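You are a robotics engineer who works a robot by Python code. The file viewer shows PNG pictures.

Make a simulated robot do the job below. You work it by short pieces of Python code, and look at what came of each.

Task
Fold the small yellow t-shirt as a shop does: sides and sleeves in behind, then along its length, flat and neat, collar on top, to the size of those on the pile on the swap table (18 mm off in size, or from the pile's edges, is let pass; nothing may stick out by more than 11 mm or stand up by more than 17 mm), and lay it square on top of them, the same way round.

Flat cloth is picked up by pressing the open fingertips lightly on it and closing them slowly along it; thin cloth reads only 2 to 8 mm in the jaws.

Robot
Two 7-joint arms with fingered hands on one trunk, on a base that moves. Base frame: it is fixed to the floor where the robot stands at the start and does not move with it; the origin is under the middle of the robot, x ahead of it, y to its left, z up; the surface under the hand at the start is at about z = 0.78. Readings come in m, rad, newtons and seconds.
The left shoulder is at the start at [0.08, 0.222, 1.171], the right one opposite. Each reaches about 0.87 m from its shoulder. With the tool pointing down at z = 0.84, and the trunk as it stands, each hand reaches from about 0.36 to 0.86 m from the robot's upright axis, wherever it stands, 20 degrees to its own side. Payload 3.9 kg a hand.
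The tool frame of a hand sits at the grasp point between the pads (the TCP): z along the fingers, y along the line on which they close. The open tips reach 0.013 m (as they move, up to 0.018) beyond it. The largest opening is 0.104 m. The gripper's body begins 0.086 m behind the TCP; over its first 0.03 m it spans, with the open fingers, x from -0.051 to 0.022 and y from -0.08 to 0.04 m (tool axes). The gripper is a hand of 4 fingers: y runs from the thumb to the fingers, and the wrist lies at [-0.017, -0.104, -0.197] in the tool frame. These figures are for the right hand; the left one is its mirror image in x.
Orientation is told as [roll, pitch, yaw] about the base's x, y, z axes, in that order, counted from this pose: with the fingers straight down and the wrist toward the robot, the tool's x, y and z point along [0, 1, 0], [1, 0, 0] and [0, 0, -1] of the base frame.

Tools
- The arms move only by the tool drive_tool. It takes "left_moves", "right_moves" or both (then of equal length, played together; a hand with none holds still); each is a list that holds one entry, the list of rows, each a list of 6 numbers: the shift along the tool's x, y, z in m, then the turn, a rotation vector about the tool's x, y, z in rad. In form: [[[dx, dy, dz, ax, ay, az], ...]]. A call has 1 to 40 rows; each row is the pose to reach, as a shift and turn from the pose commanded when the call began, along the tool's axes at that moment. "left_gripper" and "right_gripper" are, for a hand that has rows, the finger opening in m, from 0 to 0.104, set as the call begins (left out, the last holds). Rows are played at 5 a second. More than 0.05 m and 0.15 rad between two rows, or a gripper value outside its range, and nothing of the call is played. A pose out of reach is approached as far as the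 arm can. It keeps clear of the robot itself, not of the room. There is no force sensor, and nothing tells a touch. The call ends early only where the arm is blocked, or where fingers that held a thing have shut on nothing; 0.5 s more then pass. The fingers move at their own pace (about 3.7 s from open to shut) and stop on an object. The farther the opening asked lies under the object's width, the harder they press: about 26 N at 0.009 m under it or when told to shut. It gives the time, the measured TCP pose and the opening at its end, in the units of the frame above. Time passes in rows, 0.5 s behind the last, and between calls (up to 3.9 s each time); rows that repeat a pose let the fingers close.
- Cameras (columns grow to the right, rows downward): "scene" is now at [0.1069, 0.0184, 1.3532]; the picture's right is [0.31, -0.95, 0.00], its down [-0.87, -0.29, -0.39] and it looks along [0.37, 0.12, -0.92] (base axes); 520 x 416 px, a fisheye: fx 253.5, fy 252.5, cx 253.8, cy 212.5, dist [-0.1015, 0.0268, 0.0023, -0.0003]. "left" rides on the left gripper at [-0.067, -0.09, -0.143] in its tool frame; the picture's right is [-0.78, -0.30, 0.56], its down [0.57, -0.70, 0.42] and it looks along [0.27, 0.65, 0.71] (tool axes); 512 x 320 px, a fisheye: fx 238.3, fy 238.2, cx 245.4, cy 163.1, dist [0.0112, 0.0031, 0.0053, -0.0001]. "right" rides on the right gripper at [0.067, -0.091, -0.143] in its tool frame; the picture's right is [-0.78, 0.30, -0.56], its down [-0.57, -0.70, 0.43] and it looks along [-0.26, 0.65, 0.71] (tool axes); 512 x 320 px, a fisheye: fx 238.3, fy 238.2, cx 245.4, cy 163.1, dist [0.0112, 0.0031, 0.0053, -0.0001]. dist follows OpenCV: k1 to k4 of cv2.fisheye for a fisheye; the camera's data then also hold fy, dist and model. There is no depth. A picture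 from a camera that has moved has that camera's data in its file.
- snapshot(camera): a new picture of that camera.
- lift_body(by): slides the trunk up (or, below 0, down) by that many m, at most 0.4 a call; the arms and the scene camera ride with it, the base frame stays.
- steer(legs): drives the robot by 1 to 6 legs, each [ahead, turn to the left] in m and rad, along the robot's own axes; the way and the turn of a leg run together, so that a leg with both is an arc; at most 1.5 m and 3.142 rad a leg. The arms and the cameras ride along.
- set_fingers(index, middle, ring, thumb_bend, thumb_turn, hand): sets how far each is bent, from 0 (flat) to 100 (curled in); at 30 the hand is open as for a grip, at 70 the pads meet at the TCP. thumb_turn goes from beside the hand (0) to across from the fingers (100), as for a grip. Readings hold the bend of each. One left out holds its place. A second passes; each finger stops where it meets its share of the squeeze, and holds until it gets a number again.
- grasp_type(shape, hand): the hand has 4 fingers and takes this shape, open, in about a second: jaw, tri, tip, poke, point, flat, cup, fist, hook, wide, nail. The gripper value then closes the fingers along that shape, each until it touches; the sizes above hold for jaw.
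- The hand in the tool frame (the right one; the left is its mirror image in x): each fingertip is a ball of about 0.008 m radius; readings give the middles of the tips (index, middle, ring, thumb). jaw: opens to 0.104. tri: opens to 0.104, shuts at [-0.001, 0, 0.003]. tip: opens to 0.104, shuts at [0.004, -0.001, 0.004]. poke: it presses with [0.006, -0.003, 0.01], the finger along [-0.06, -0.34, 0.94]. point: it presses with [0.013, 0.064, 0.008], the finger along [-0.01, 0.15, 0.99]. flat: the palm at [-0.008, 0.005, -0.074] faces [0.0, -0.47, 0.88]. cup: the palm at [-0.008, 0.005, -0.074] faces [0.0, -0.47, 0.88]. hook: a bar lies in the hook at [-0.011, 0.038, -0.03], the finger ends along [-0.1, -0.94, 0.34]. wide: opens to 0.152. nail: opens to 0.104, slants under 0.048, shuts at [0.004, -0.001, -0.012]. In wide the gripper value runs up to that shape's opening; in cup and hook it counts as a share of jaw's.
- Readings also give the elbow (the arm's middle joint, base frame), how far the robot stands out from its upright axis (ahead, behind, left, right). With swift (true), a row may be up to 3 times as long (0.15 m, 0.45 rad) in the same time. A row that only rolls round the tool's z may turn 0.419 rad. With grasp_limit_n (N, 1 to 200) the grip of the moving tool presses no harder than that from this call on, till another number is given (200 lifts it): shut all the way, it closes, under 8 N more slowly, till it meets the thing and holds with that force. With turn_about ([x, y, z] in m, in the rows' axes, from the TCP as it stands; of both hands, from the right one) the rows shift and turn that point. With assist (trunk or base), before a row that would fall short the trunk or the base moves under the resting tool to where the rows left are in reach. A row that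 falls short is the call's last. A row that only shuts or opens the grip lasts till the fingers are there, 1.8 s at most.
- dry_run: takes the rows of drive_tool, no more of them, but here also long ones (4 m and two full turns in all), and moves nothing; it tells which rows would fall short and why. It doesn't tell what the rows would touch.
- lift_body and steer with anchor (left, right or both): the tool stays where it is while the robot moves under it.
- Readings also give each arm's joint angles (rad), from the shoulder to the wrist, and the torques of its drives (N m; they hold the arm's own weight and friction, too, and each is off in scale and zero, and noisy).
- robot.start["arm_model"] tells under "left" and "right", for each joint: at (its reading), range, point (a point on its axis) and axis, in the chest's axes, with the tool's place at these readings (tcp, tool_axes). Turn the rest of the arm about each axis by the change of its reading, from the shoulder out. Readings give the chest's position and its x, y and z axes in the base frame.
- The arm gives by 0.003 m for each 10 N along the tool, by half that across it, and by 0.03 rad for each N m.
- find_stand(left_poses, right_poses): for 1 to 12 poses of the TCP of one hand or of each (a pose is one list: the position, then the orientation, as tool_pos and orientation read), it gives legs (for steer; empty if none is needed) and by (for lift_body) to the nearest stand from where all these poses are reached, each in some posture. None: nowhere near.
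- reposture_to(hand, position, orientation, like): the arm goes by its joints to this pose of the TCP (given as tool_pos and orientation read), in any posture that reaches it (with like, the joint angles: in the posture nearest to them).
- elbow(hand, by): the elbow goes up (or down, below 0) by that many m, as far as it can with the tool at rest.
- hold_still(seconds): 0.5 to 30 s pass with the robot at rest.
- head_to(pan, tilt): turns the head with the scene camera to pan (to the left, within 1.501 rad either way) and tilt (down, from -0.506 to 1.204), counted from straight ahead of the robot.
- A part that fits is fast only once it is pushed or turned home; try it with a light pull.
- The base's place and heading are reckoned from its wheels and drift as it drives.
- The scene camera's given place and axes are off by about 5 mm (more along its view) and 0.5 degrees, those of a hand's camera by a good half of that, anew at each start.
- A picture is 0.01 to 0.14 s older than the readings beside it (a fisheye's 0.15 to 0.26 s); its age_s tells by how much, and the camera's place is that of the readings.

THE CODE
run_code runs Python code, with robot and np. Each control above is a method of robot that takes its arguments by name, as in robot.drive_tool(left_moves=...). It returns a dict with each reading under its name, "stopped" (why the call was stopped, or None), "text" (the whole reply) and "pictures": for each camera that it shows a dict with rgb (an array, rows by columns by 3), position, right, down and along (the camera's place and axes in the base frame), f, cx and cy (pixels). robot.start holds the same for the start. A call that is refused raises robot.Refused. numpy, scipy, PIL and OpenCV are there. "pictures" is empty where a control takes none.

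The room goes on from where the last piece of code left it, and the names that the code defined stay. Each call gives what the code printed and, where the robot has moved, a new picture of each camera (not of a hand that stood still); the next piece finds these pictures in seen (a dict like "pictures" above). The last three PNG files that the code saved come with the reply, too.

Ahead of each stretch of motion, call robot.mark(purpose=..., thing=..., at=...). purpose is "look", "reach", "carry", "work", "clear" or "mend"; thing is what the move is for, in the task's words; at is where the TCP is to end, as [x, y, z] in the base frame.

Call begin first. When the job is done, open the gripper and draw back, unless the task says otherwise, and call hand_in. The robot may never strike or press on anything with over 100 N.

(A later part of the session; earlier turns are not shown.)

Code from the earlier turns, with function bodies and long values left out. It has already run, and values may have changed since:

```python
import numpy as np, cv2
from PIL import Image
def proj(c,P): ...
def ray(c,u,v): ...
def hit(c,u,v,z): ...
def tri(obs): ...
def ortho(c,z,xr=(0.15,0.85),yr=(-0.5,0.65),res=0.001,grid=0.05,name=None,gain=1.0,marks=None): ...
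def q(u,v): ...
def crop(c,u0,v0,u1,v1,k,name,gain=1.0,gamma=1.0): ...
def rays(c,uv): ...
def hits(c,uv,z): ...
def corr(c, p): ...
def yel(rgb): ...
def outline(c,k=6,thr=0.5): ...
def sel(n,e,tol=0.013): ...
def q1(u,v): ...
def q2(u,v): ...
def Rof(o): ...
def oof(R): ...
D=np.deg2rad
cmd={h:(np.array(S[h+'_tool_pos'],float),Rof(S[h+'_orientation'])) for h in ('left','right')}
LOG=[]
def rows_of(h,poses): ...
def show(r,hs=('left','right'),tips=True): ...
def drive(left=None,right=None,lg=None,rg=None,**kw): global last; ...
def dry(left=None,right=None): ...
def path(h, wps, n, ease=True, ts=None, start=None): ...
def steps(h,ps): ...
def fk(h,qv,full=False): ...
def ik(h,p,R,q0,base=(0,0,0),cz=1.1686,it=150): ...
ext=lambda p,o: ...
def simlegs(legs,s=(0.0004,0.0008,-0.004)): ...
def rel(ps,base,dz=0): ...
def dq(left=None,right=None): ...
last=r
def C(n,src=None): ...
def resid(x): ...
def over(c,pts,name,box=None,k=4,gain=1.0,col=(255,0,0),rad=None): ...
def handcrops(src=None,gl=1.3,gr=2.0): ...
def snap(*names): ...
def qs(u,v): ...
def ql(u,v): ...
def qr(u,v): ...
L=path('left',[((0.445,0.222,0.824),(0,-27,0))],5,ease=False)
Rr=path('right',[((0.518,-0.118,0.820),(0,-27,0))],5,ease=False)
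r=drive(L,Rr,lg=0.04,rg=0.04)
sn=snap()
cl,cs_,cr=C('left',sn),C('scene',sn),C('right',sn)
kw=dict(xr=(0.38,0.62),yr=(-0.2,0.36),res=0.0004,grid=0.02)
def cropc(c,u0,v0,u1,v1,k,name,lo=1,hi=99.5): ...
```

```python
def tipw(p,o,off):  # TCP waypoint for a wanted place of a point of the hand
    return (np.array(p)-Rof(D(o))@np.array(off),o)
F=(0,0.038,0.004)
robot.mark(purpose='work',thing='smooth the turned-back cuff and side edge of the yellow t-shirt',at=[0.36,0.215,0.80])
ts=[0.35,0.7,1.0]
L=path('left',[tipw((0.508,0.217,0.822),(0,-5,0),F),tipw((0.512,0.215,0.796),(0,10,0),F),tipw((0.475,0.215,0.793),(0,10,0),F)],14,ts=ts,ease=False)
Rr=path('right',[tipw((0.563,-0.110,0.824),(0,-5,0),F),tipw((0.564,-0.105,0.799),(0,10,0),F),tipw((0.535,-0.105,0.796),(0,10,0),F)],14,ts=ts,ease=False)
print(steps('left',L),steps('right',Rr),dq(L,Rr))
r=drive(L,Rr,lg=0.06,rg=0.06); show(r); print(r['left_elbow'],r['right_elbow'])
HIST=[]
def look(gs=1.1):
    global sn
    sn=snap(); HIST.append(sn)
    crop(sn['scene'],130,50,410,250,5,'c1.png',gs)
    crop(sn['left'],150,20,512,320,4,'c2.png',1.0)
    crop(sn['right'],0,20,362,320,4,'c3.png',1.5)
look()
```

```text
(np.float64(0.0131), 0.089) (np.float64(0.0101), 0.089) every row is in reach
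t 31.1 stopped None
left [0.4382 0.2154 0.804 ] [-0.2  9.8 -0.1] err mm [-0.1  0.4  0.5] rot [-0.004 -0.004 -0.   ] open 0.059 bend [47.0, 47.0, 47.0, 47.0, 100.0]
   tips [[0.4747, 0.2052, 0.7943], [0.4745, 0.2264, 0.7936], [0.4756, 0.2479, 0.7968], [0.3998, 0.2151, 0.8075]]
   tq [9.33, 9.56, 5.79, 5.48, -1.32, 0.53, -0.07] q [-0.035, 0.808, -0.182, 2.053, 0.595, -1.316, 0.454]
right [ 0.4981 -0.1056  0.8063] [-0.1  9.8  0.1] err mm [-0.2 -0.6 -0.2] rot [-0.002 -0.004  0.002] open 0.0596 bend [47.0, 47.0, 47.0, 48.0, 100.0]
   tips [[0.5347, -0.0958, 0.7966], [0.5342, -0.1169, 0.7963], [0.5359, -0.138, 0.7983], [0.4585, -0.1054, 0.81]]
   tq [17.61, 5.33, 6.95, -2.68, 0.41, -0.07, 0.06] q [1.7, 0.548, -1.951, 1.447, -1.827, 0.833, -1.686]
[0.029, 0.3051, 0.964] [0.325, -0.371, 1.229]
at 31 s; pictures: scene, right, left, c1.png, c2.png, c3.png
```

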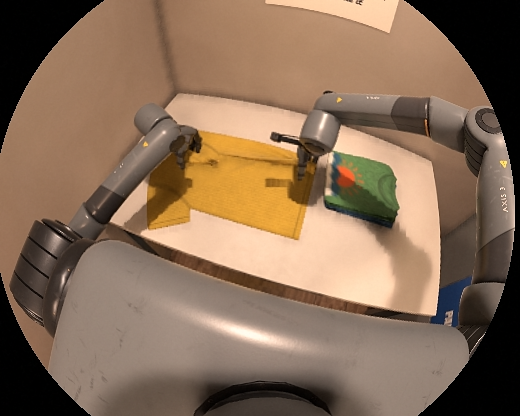

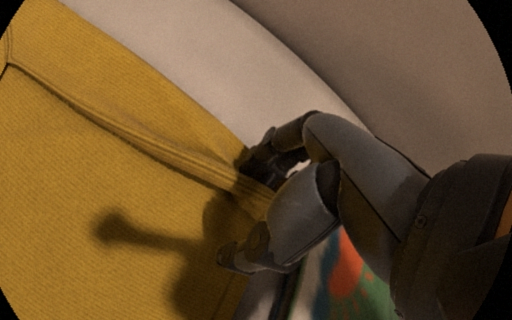

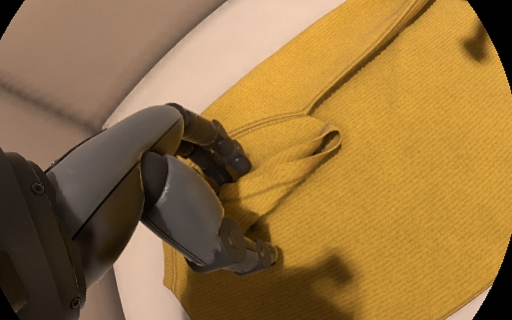

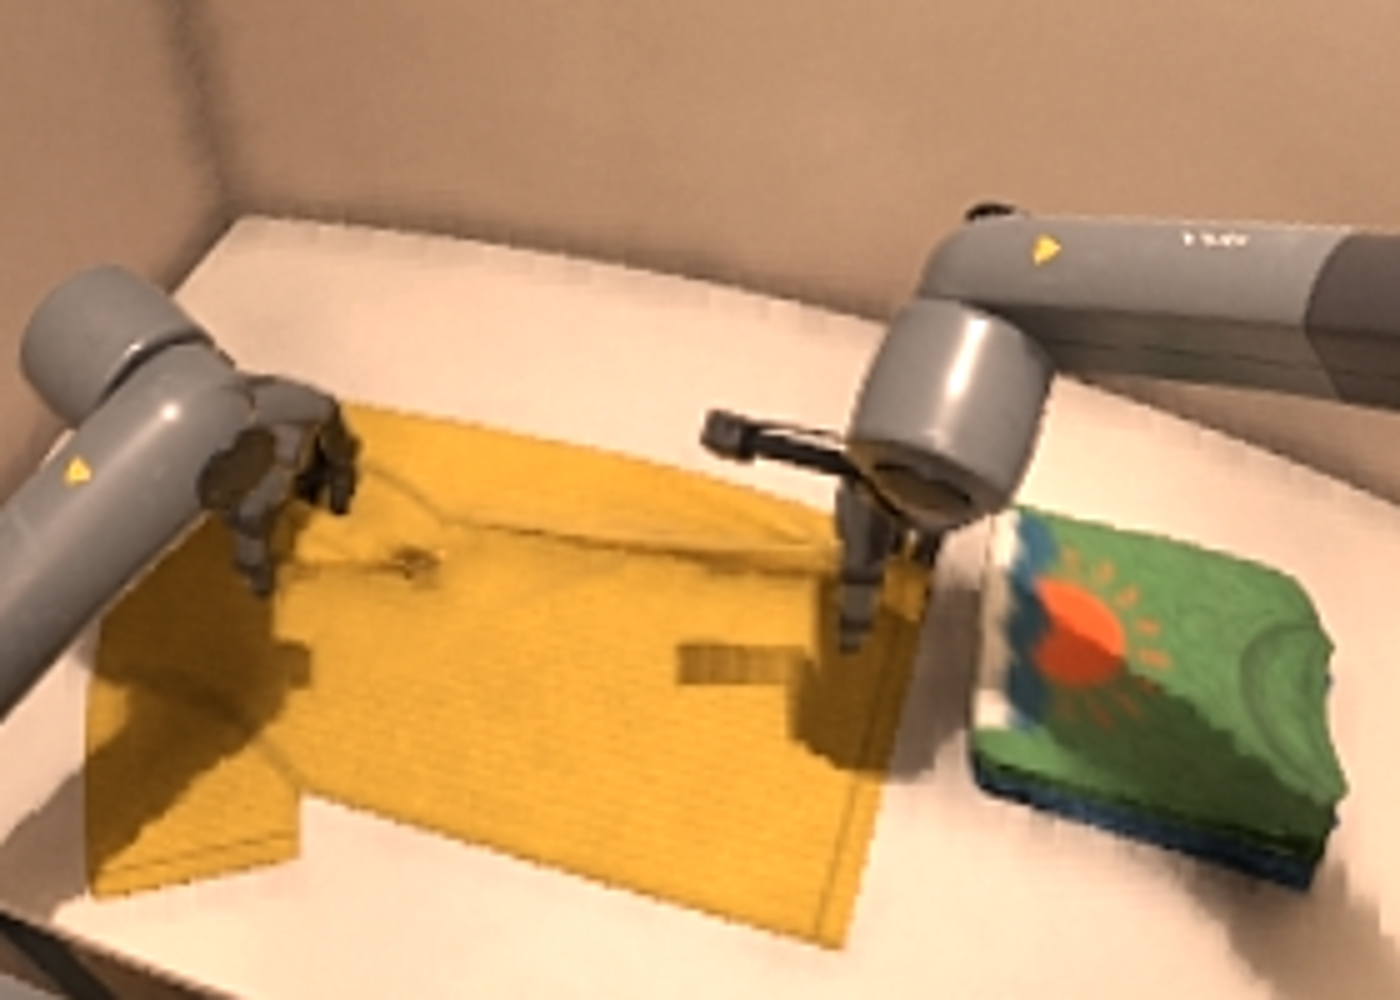

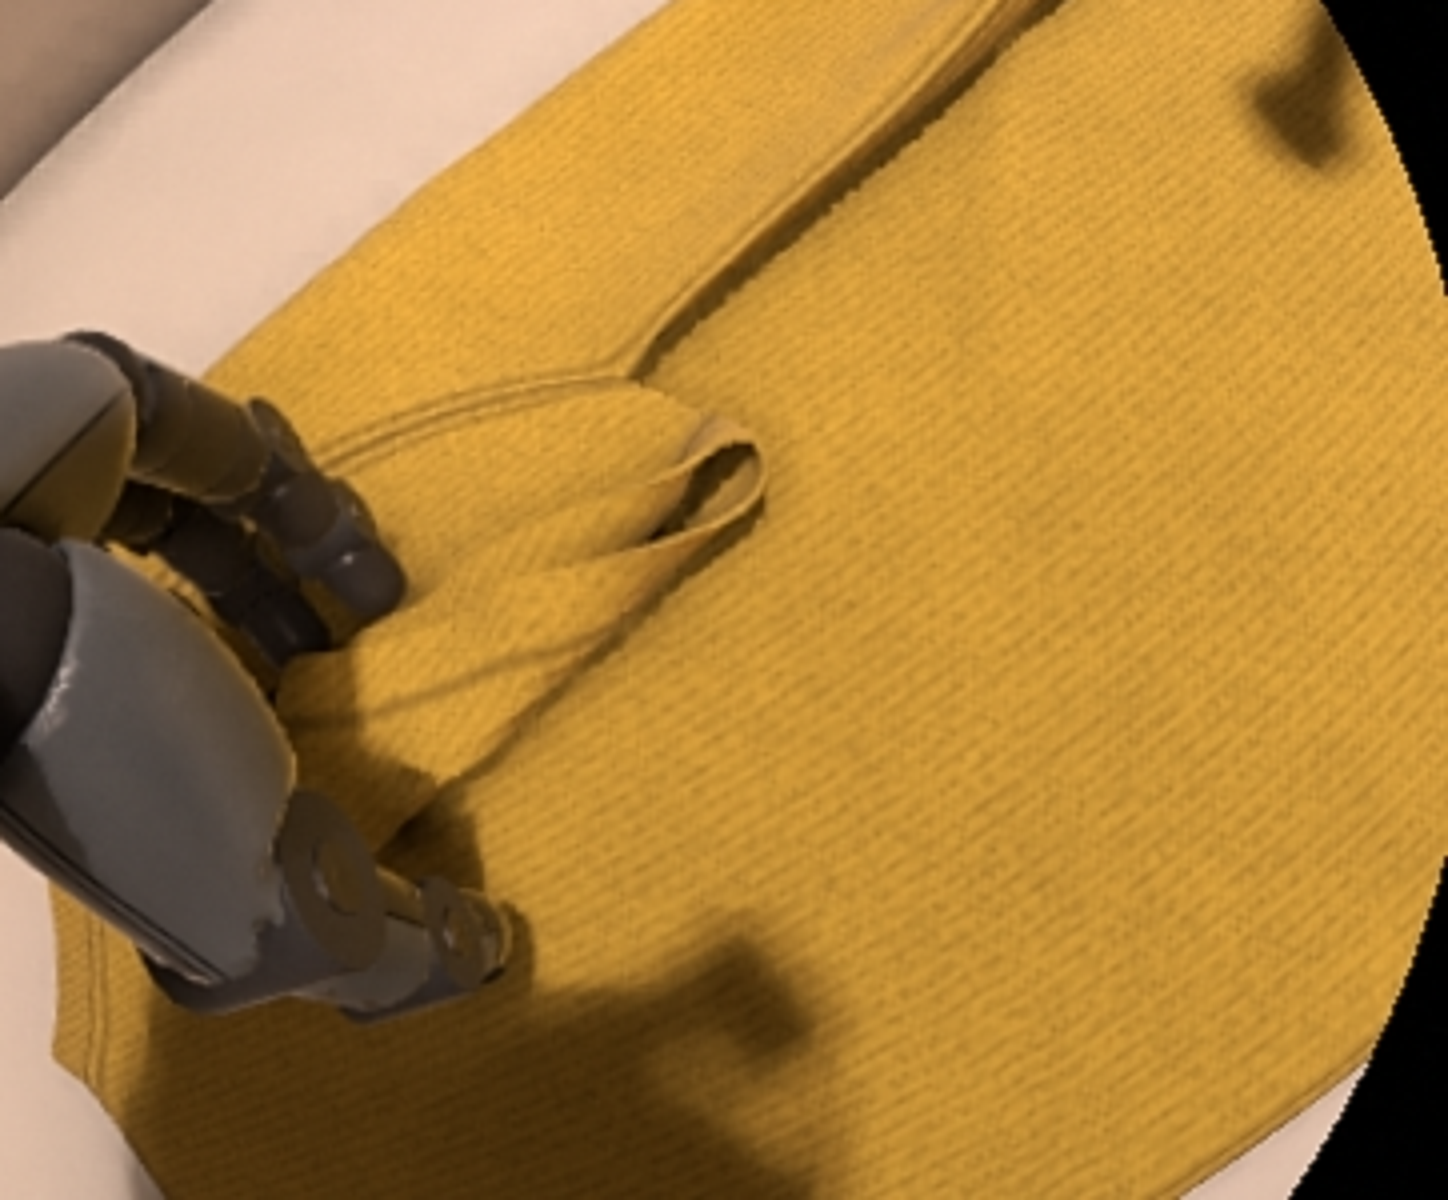

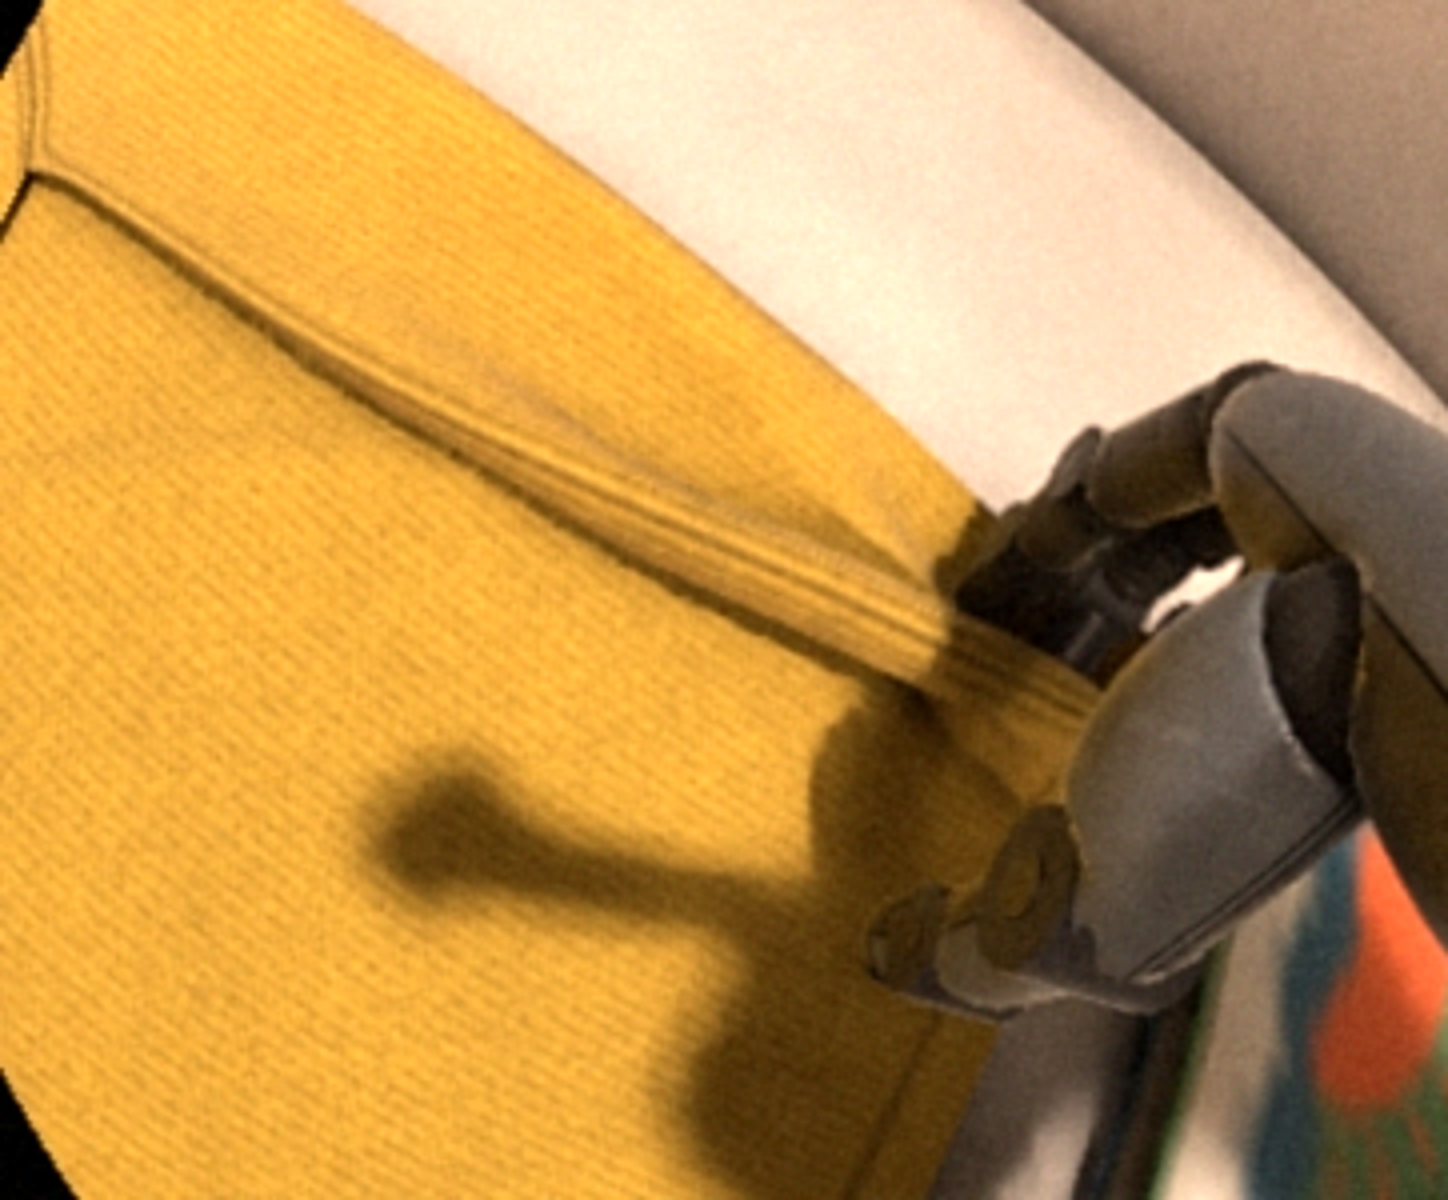

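```python
L=path('left',[tipw((0.425,0.215,0.793),(0,10,0),F)],6,ease=False)
Rr=path('right',[tipw((0.503,-0.105,0.797),(0,10,0),F)],6,ease=False)
r=drive(L,Rr); show(r); print(r['left_elbow'],r['right_elbow'])
look()
```

```text
t 32.9 stopped None
left [0.3875 0.2146 0.8036] [-0.2  9.8 -0.1] err mm [-0.8 -0.4  0.1] rot [-0.004 -0.004 -0.   ] open 0.059 bend [47.0, 47.0, 47.0, 47.0, 100.0]
   tips [[0.424, 0.2044, 0.7939], [0.4238, 0.2256, 0.7932], [0.4249, 0.2471, 0.7964], [0.3491, 0.2143, 0.8071]]
   tq [7.68, 8.6, 5.23, 4.94, -1.33, 0.52, -0.12] q [-0.22, 0.819, -0.117, 2.208, 0.569, -1.304, 0.464]
right [ 0.4667 -0.1056  0.8073] [-0.1  9.7  0.1] err mm [ 0.4 -0.6 -0.2] rot [-0.002 -0.006  0.001] open 0.0596 bend [47.0, 47.0, 47.0, 48.0, 100.0]
   tips [[0.5033, -0.0959, 0.7977], [0.5028, -0.117, 0.7974], [0.5044, -0.1381, 0.7994], [0.4271, -0.1053, 0.8109]]
   tq [17.09, 5.23, 6.62, -2.35, 0.4, -0.01, 0.1] q [1.731, 0.567, -1.962, 1.569, -1.888, 0.859, -1.564]
[-0.0211, 0.3071, 0.9691] [0.3228, -0.3729, 1.239]
at 33 s; pictures: scene, right, left, c1.png, c2.png, c3.png
```

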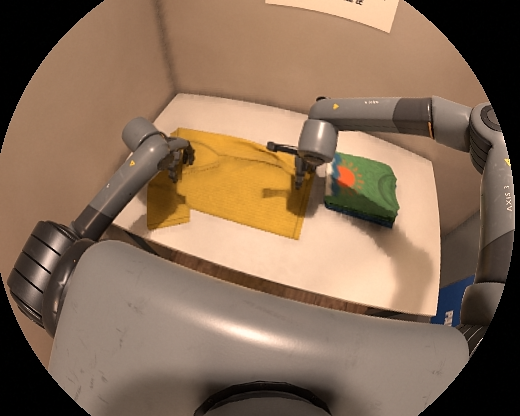

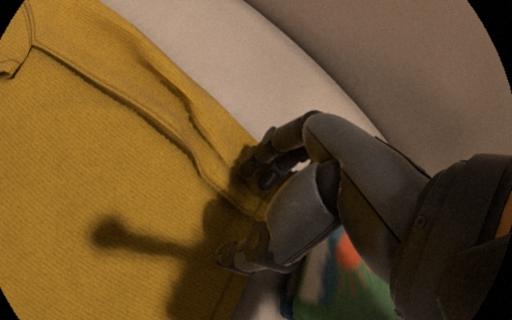

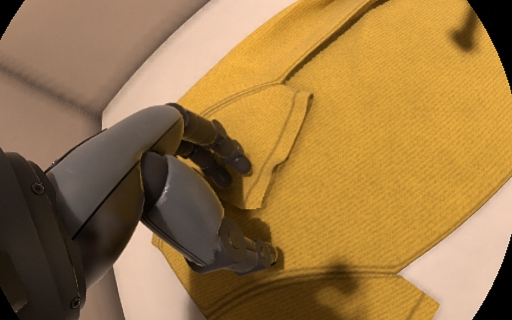

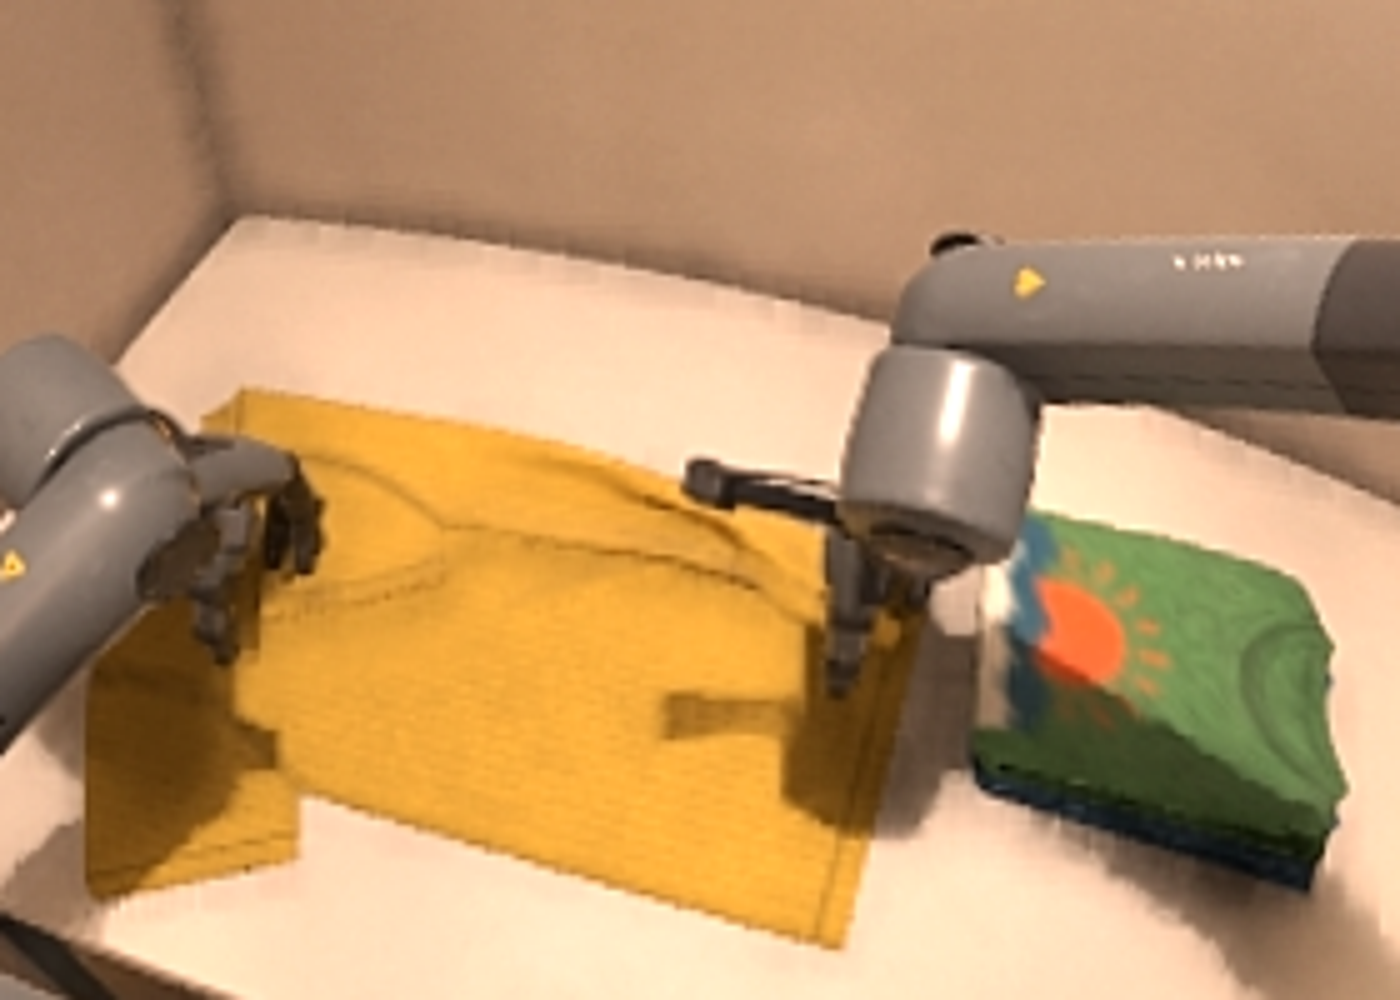

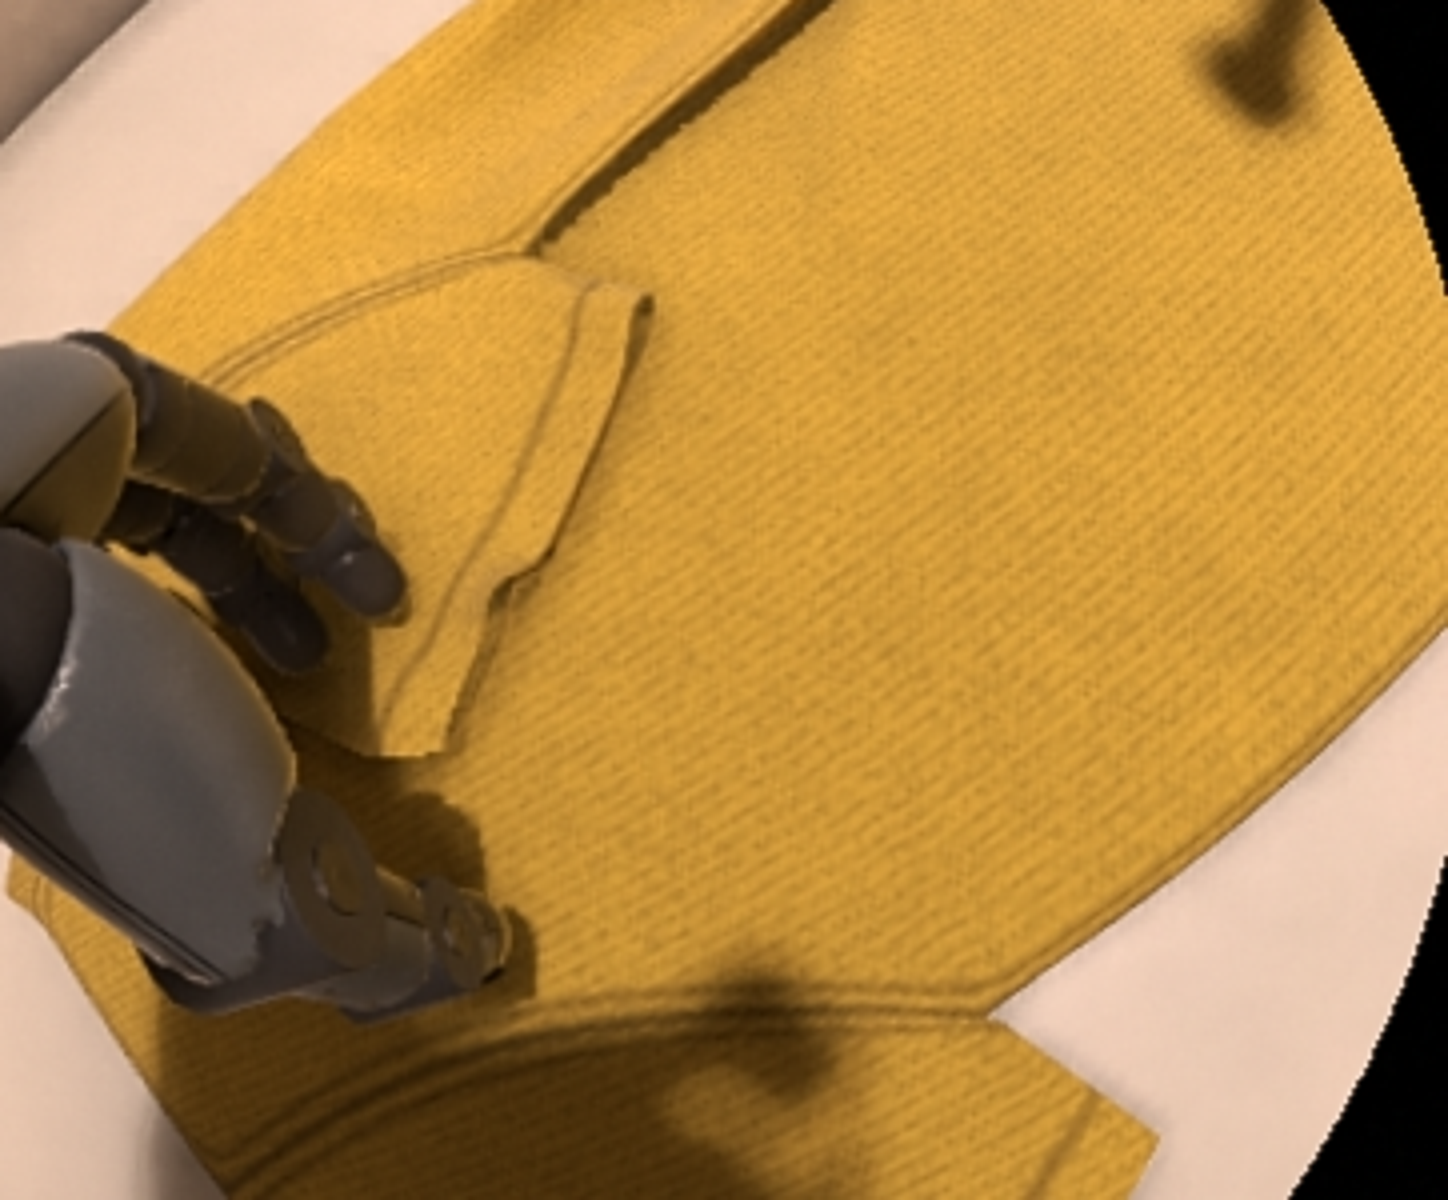

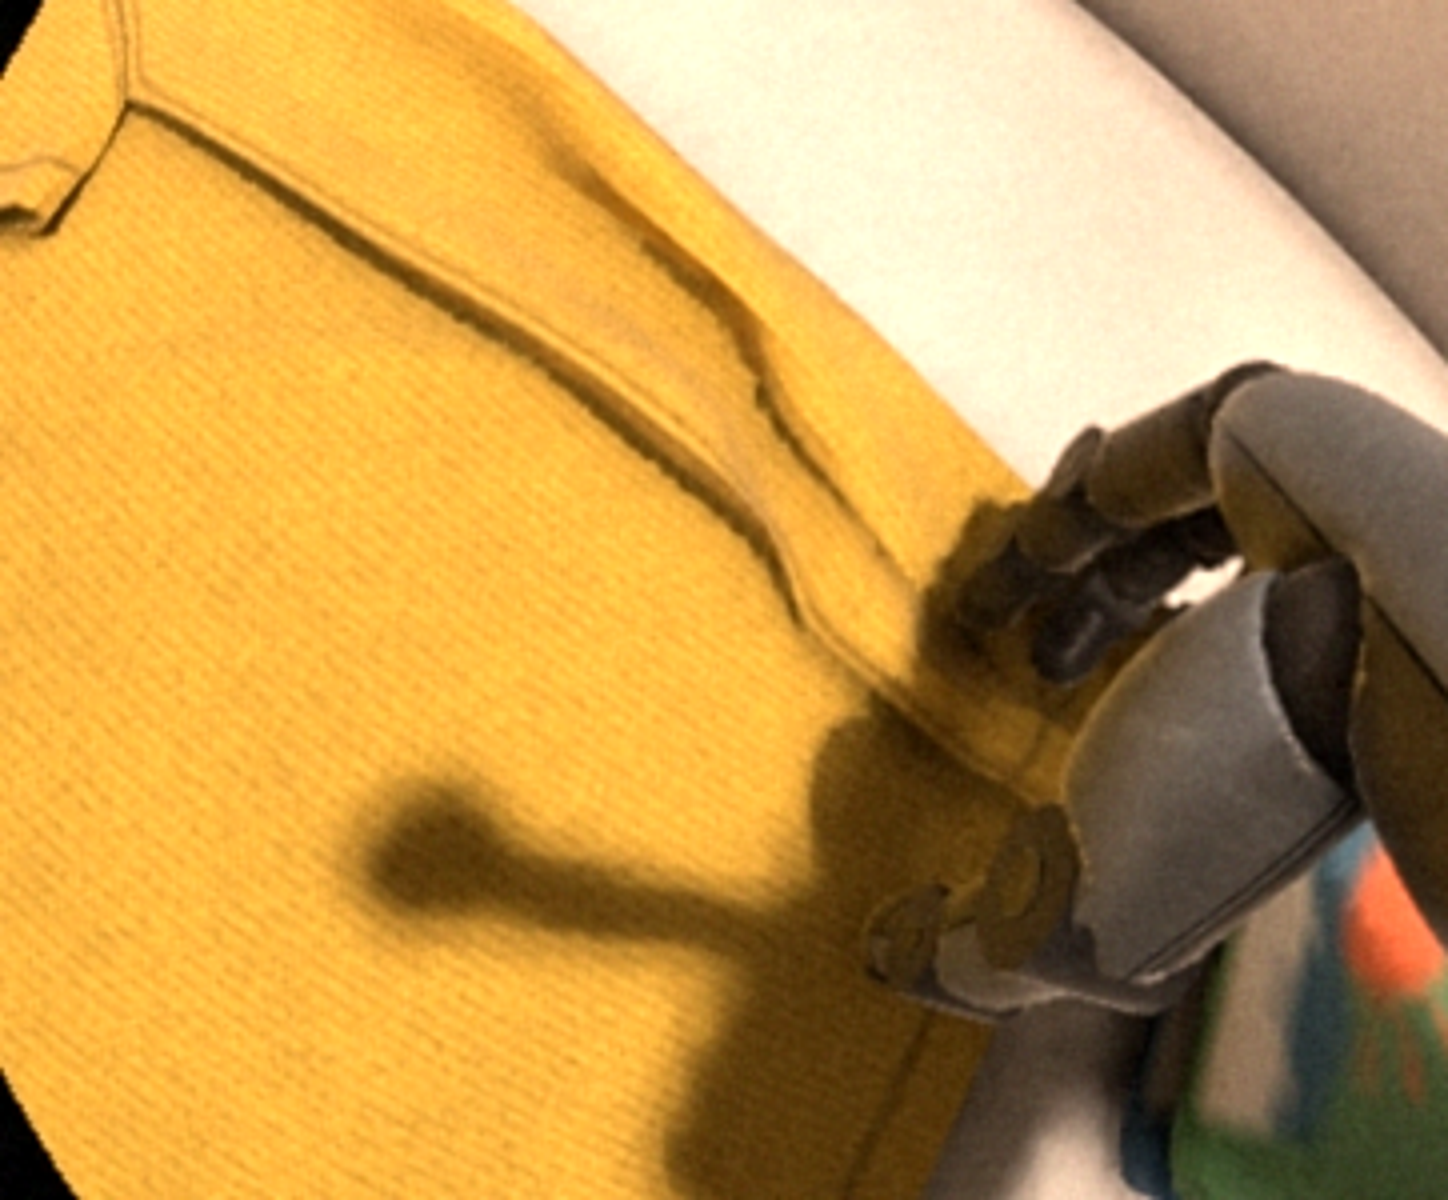

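```python
robot.mark(purpose='clear',thing='far side of the yellow t-shirt',at=[0.467,-0.105,0.887])
def lift(by,**kw):
    global last
    z0=last['chest position'][2]
    r=robot.lift_body(by=by,**kw); last=r
    if not kw.get('anchor'):
        for h in cmd: cmd[h]=(cmd[h][0]+[0,0,by],cmd[h][1])
    return r
r=lift(0.08); show(r,tips=False); print(r['chest position'])
sn=snap(); HIST.append(sn)
kw=dict(xr=(0.18,0.64),yr=(-0.2,0.40),res=0.00042,grid=0.02)
def orthos(z=0.79,**kw):
    ortho(C('scene',sn),z,name='o_s.png',gain=1.0,**kw);ortho(C('left',sn),z,name='o_l.png',gain=1.0,**kw);ortho(C('right',sn),z,name='o_r.png',gain=1.45,**kw)
orthos(**kw)
```

```text
t 34.4 stopped None
left [0.3886 0.2151 0.8831] [ 0.3 10.   0. ] err mm [ 0.3  0.1 -0.4] rot [ 0.005  0.    -0.001] open 0.059 bend [47.0, 47.0, 47.0, 47.0, 100.0]
right [ 0.4663 -0.1052  0.8865] [-0.1  9.9  0.1] err mm [ 0.  -0.2 -1. ] rot [-0.002 -0.002  0.002] open 0.0596 bend [47.0, 47.0, 47.0, 48.0, 100.0]
[-0.054, -0.1246, 1.2488]
at 34 s; pictures: scene, right, left, o_s.png, o_l.png, o_r.png
```

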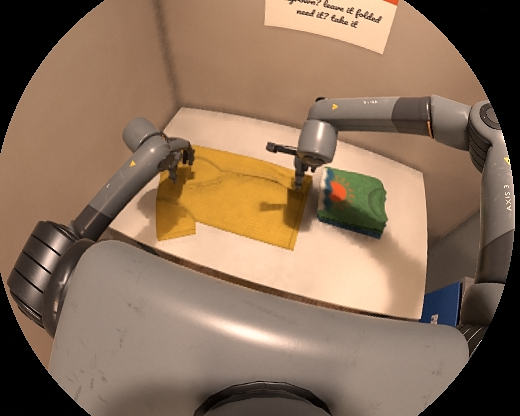

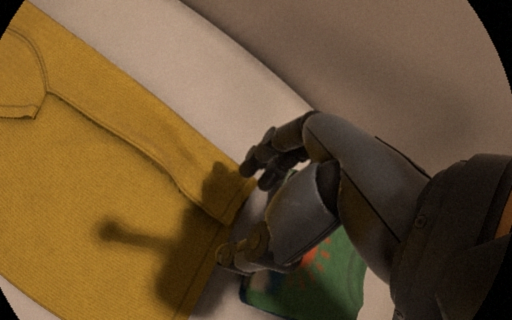

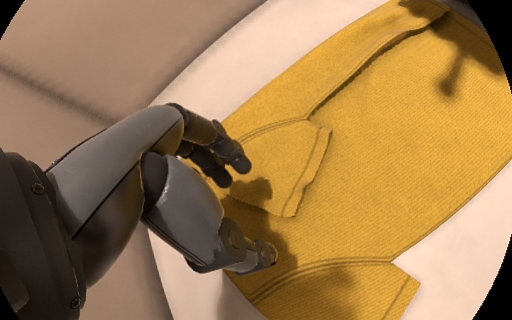

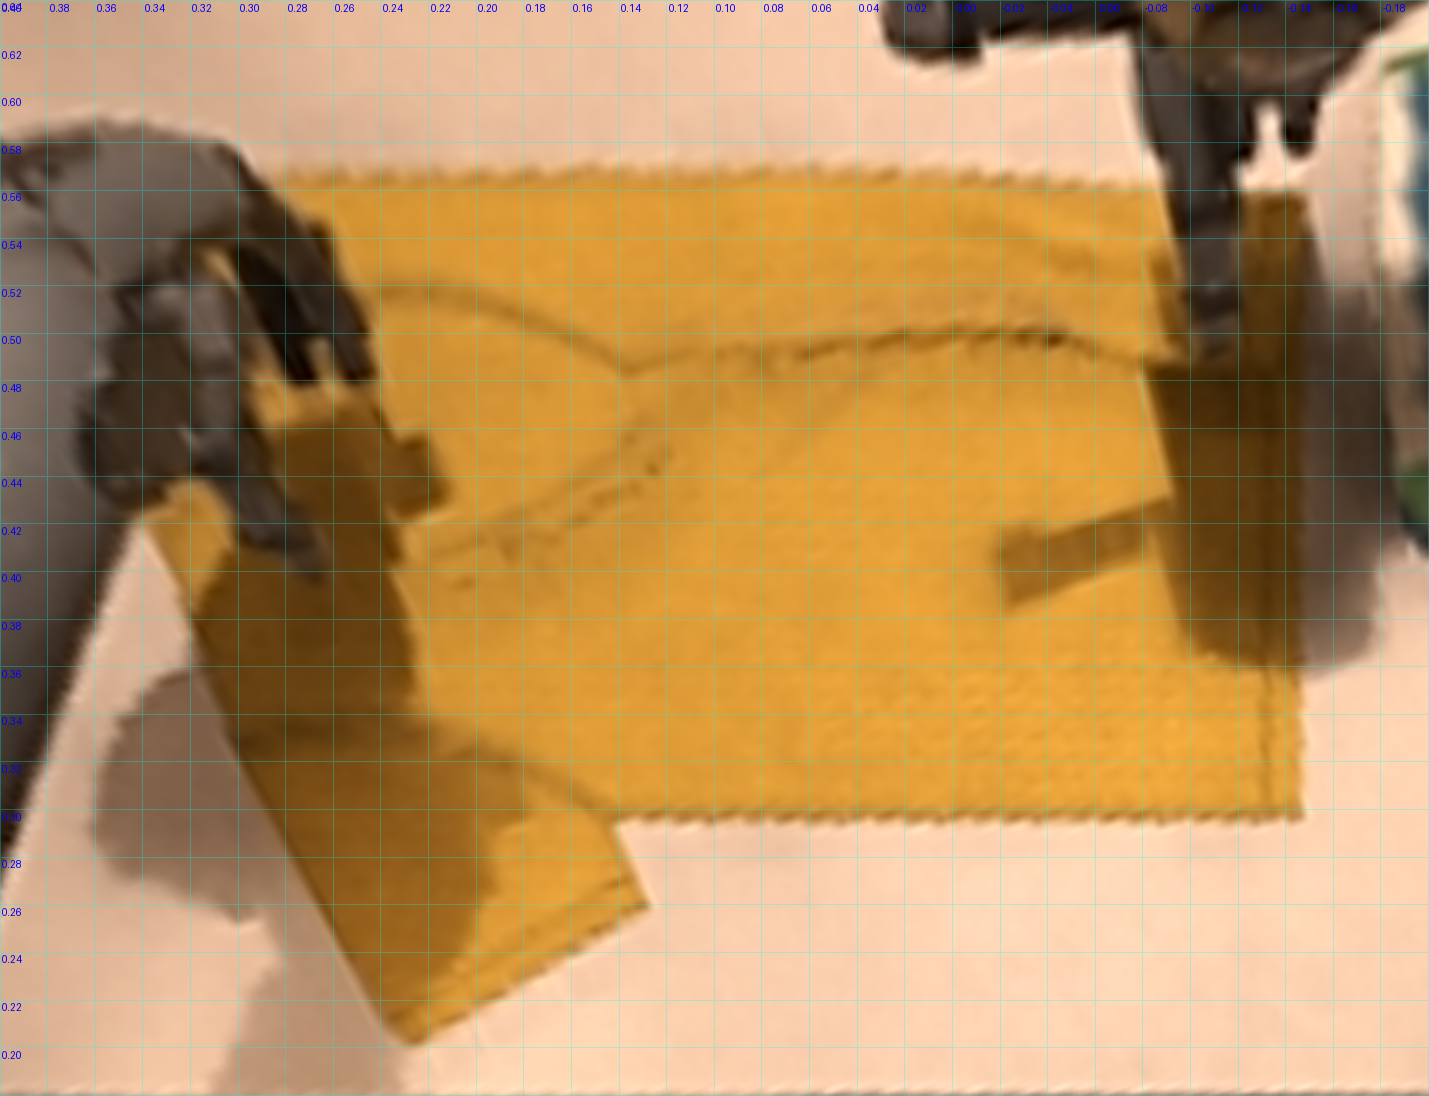

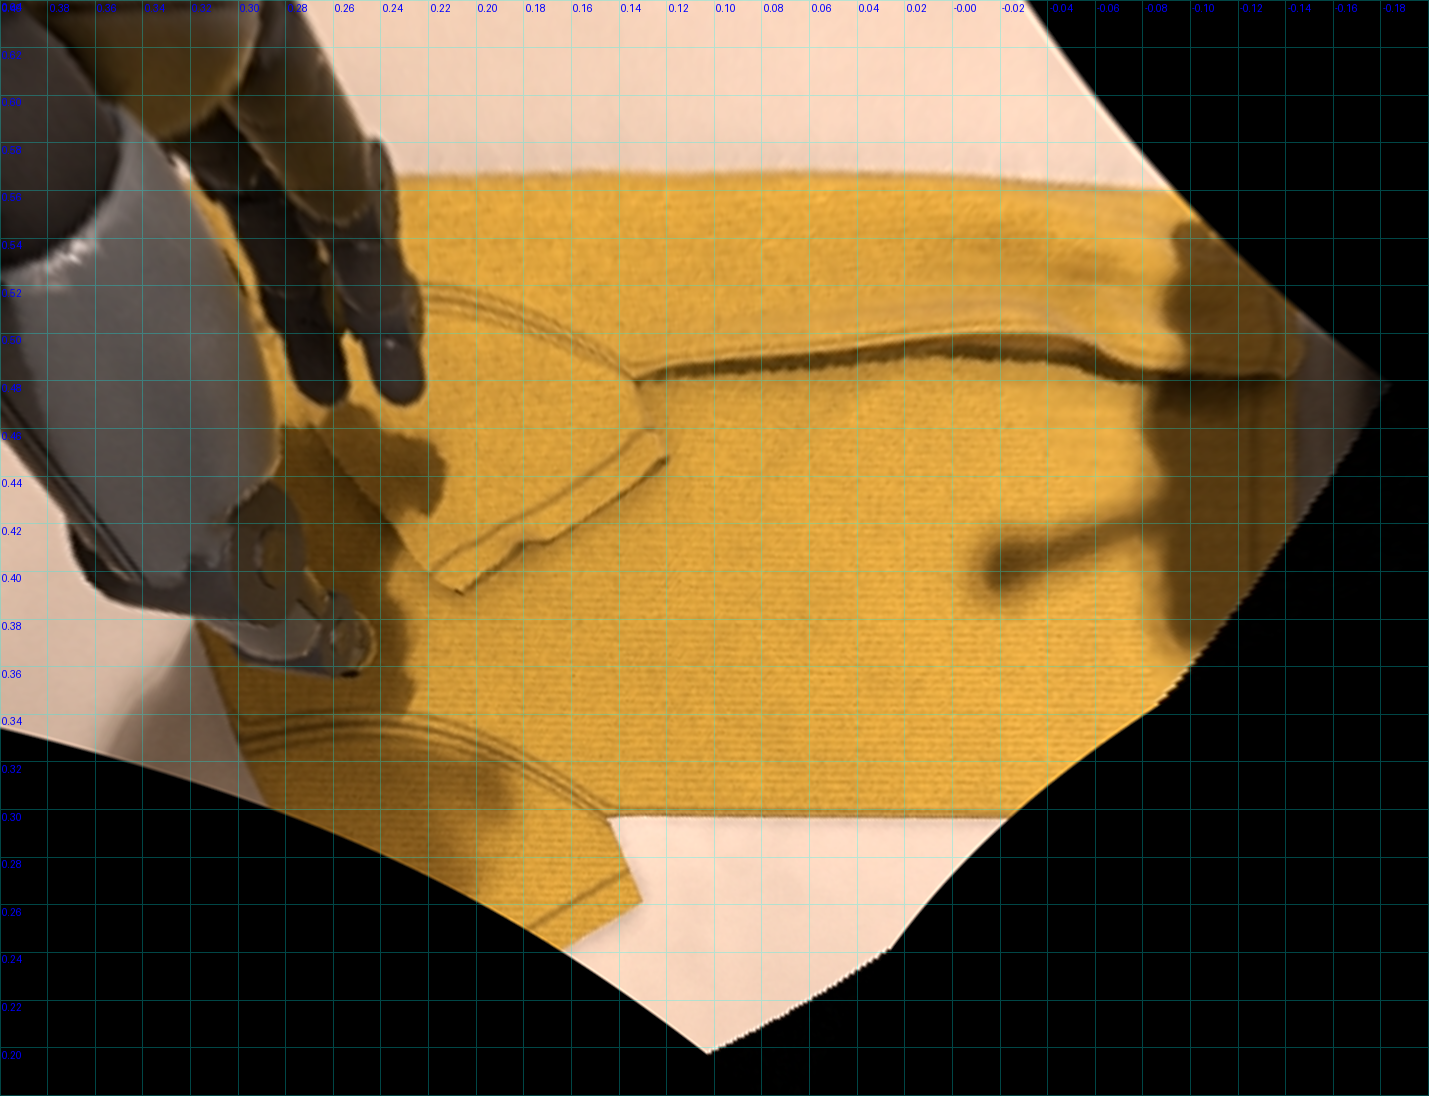

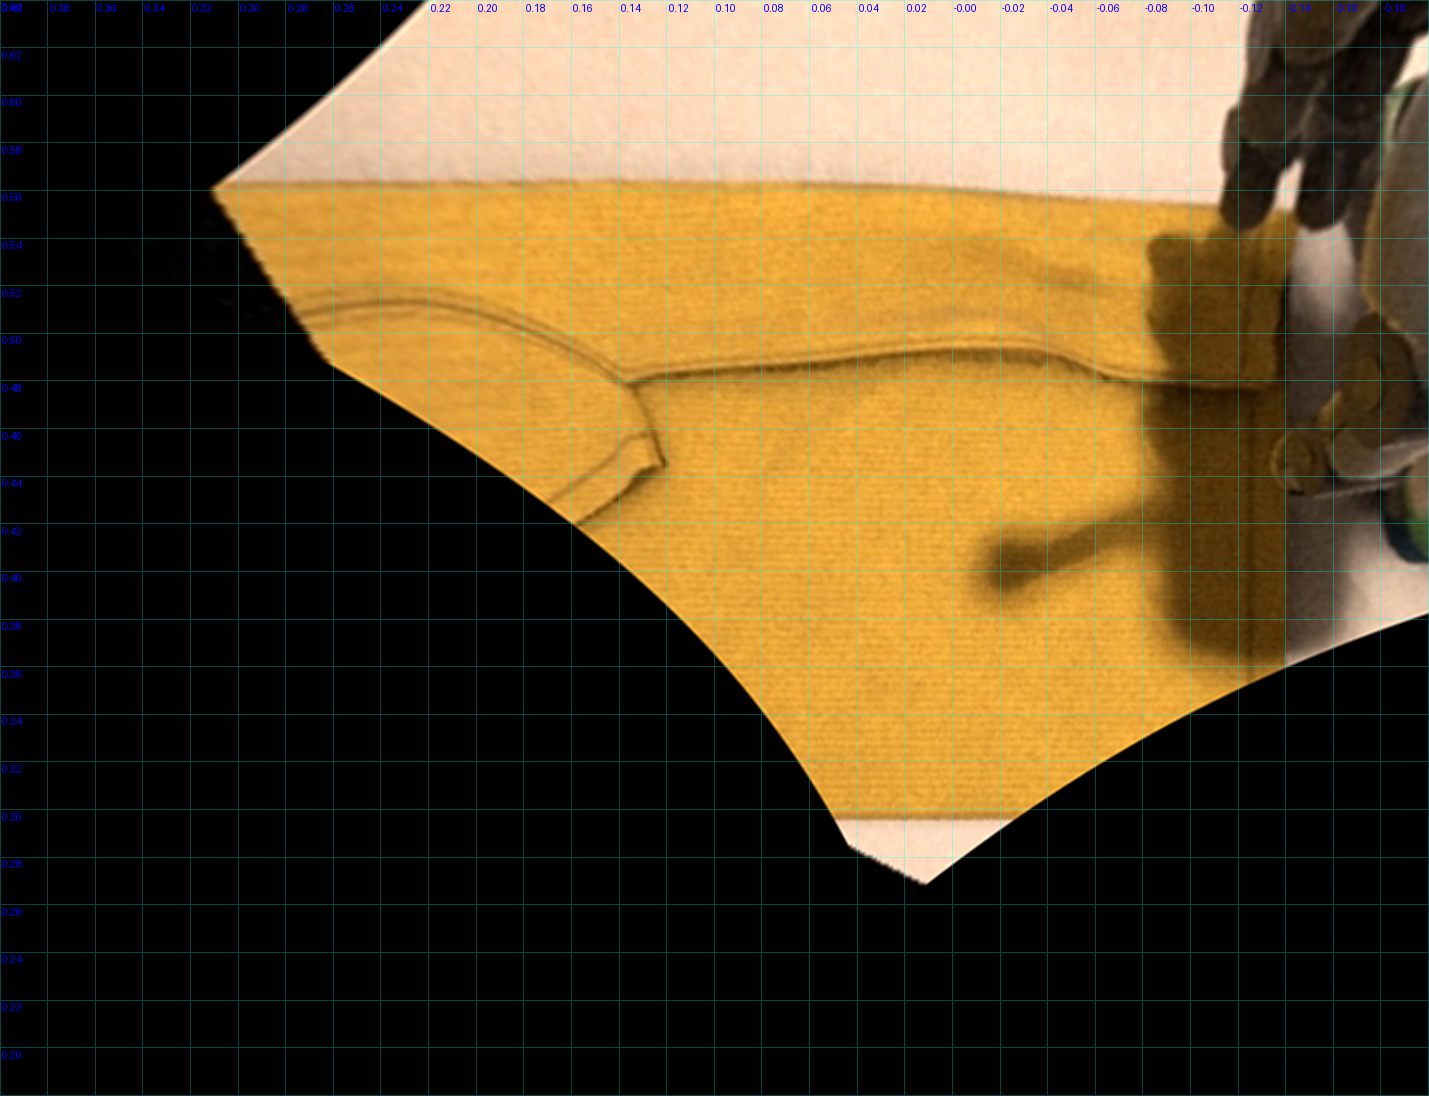

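```python
robot.mark(purpose='reach',thing='near sleeve and near hem corner of the yellow t-shirt',at=[0.238,0.212,0.79])
L=path('left',[((0.27,0.213,0.85),(0,2,0)),((0.239,0.212,0.812),(0,0,0))],10)+[ext((0.238,0.212,z),(0,0,0)) for z in (0.802,0.795,0.791)]
Rr=path('right',[((0.345,-0.111,0.85),(0,2,0)),((0.316,-0.113,0.812),(0,0,0))],10)+[ext((0.315,-0.113,z),(0,0,0)) for z in (0.803,0.797,0.793)]
foldL=[ext((0.255,0.212,0.79),(0,0,0)),ext((0.29,0.212,0.86),(0,8,0)),ext((0.37,0.212,0.895),(0,22,0)),ext((0.475,0.212,0.825),(0,45,0)),ext((0.48,0.212,0.80),(0,-10,0)),ext((0.56,0.212,0.80),(0,-10,0))]
foldR=[ext((0.33,-0.113,0.79),(0,0,0)),ext((0.34,-0.113,0.815),(0,8,0)),ext((0.365,-0.113,0.83),(0,22,0)),ext((0.39,-0.113,0.812),(0,45,0)),ext((0.40,-0.113,0.80),(0,-10,0)),ext((0.47,-0.113,0.80),(0,-10,0))]
print(steps('left',L),steps('right',Rr),dq(L+foldL,Rr+foldR))
qv=last['left_joint angles']; b=last['robot x, y, heading']
for p,R in L[::3]+foldL:
    qv,e=ik('left',p,R,qv,b,cz=1.2488); print(np.round(qv,2),round(e,4),np.round(fk('left',qv,True)[2][3]+[b[0],b[1],1.2488],3))
```

```text
(np.float64(0.0225), 0.025) (np.float64(0.023), 0.025) every row is in reach
[-0.25  0.83 -0.12  2.24  0.55 -1.29  0.48] 0.0 [-0.025  0.31   1.052]
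[-0.53  0.79 -0.06  2.38  0.43 -1.13  0.46] 0.0 [-0.1    0.298  1.066]
[-0.81  0.7  -0.07  2.43  0.28 -0.9   0.41] 0.0 [-0.172  0.266  1.091]
[-0.89  0.63 -0.11  2.37  0.18 -0.73  0.37] 0.0001 [-0.197  0.242  1.097]
[-0.87  0.61 -0.14  2.3   0.16 -0.69  0.36] 0.0 [-0.194  0.237  1.089]
[-0.81  0.61 -0.15  2.28  0.17 -0.72  0.37] 0.0 [-0.18   0.241  1.077]
[-0.62  0.78 -0.06  2.41  0.41 -1.12  0.45] 0.0001 [-0.124  0.291  1.075]
[-0.09  0.9  -0.16  2.18  0.75 -1.53  0.52] 0.0002 [0.02  0.324 1.064]
[ 0.58  0.7  -0.55  1.26  0.93 -1.65  0.33] 0.0001 [0.197 0.255 1.077]
[-0.12  0.72 -0.35  1.81  0.19 -0.69  0.61] 0.0 [0.008 0.283 1.023]
[ 0.15  0.68 -0.42  1.55  0.28 -0.68  0.56] 0.0 [0.086 0.269 1.023]
at 34 s; pictures: scene
```

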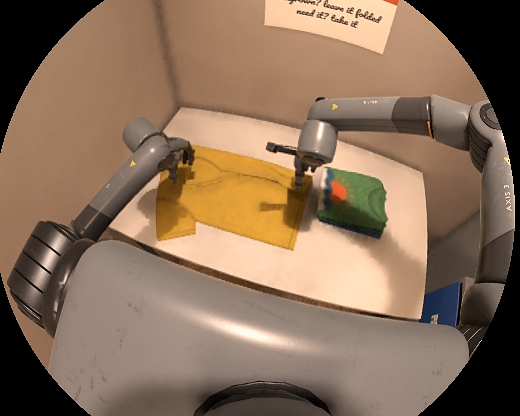

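```python
r=drive(L,Rr,lg=0.033,rg=0.028); show(r); print(r['left_elbow'],r['right_elbow'])
sn=snap(); HIST.append(sn); handcrops(sn,1.1,1.7)
```

```text
t 37.5 stopped None
left [0.2375 0.2118 0.7927] [0.2 0.  0. ] err mm [-0.5 -0.2  1.7] rot [0.004 0.    0.   ] open 0.0336 bend [57.0, 58.0, 57.0, 56.0, 100.0]
   tips [[0.2622, 0.203, 0.7883], [0.2619, 0.222, 0.7888], [0.2618, 0.2431, 0.7928], [0.2114, 0.2116, 0.7901]]
   tq [-2.45, 5.54, 2.15, 5.6, -0.89, 0.38, -0.03] q [-0.88, 0.585, -0.127, 2.309, 0.175, -0.698, 0.325]
right [ 0.3156 -0.1129  0.7944] [ 0.1 -0.3 -0.1] err mm [0.6 0.1 1.4] rot [ 0.002 -0.005 -0.002] open 0.029 bend [60.0, 60.0, 59.0, 58.0, 100.0]
   tips [[0.3364, -0.1046, 0.7908], [0.337, -0.1241, 0.7903], [0.3372, -0.1441, 0.7936], [0.2925, -0.1127, 0.791]]
   tq [11.85, 3.22, 4.29, 1.43, 0.22, -0.07, 0.15] q [1.599, 0.304, -2.07, 1.913, -2.484, 1.216, -0.764]
[-0.201, 0.2269, 1.088] [0.3279, -0.315, 1.2559]
at 37 s; pictures: scene, right, left, hands.png
```

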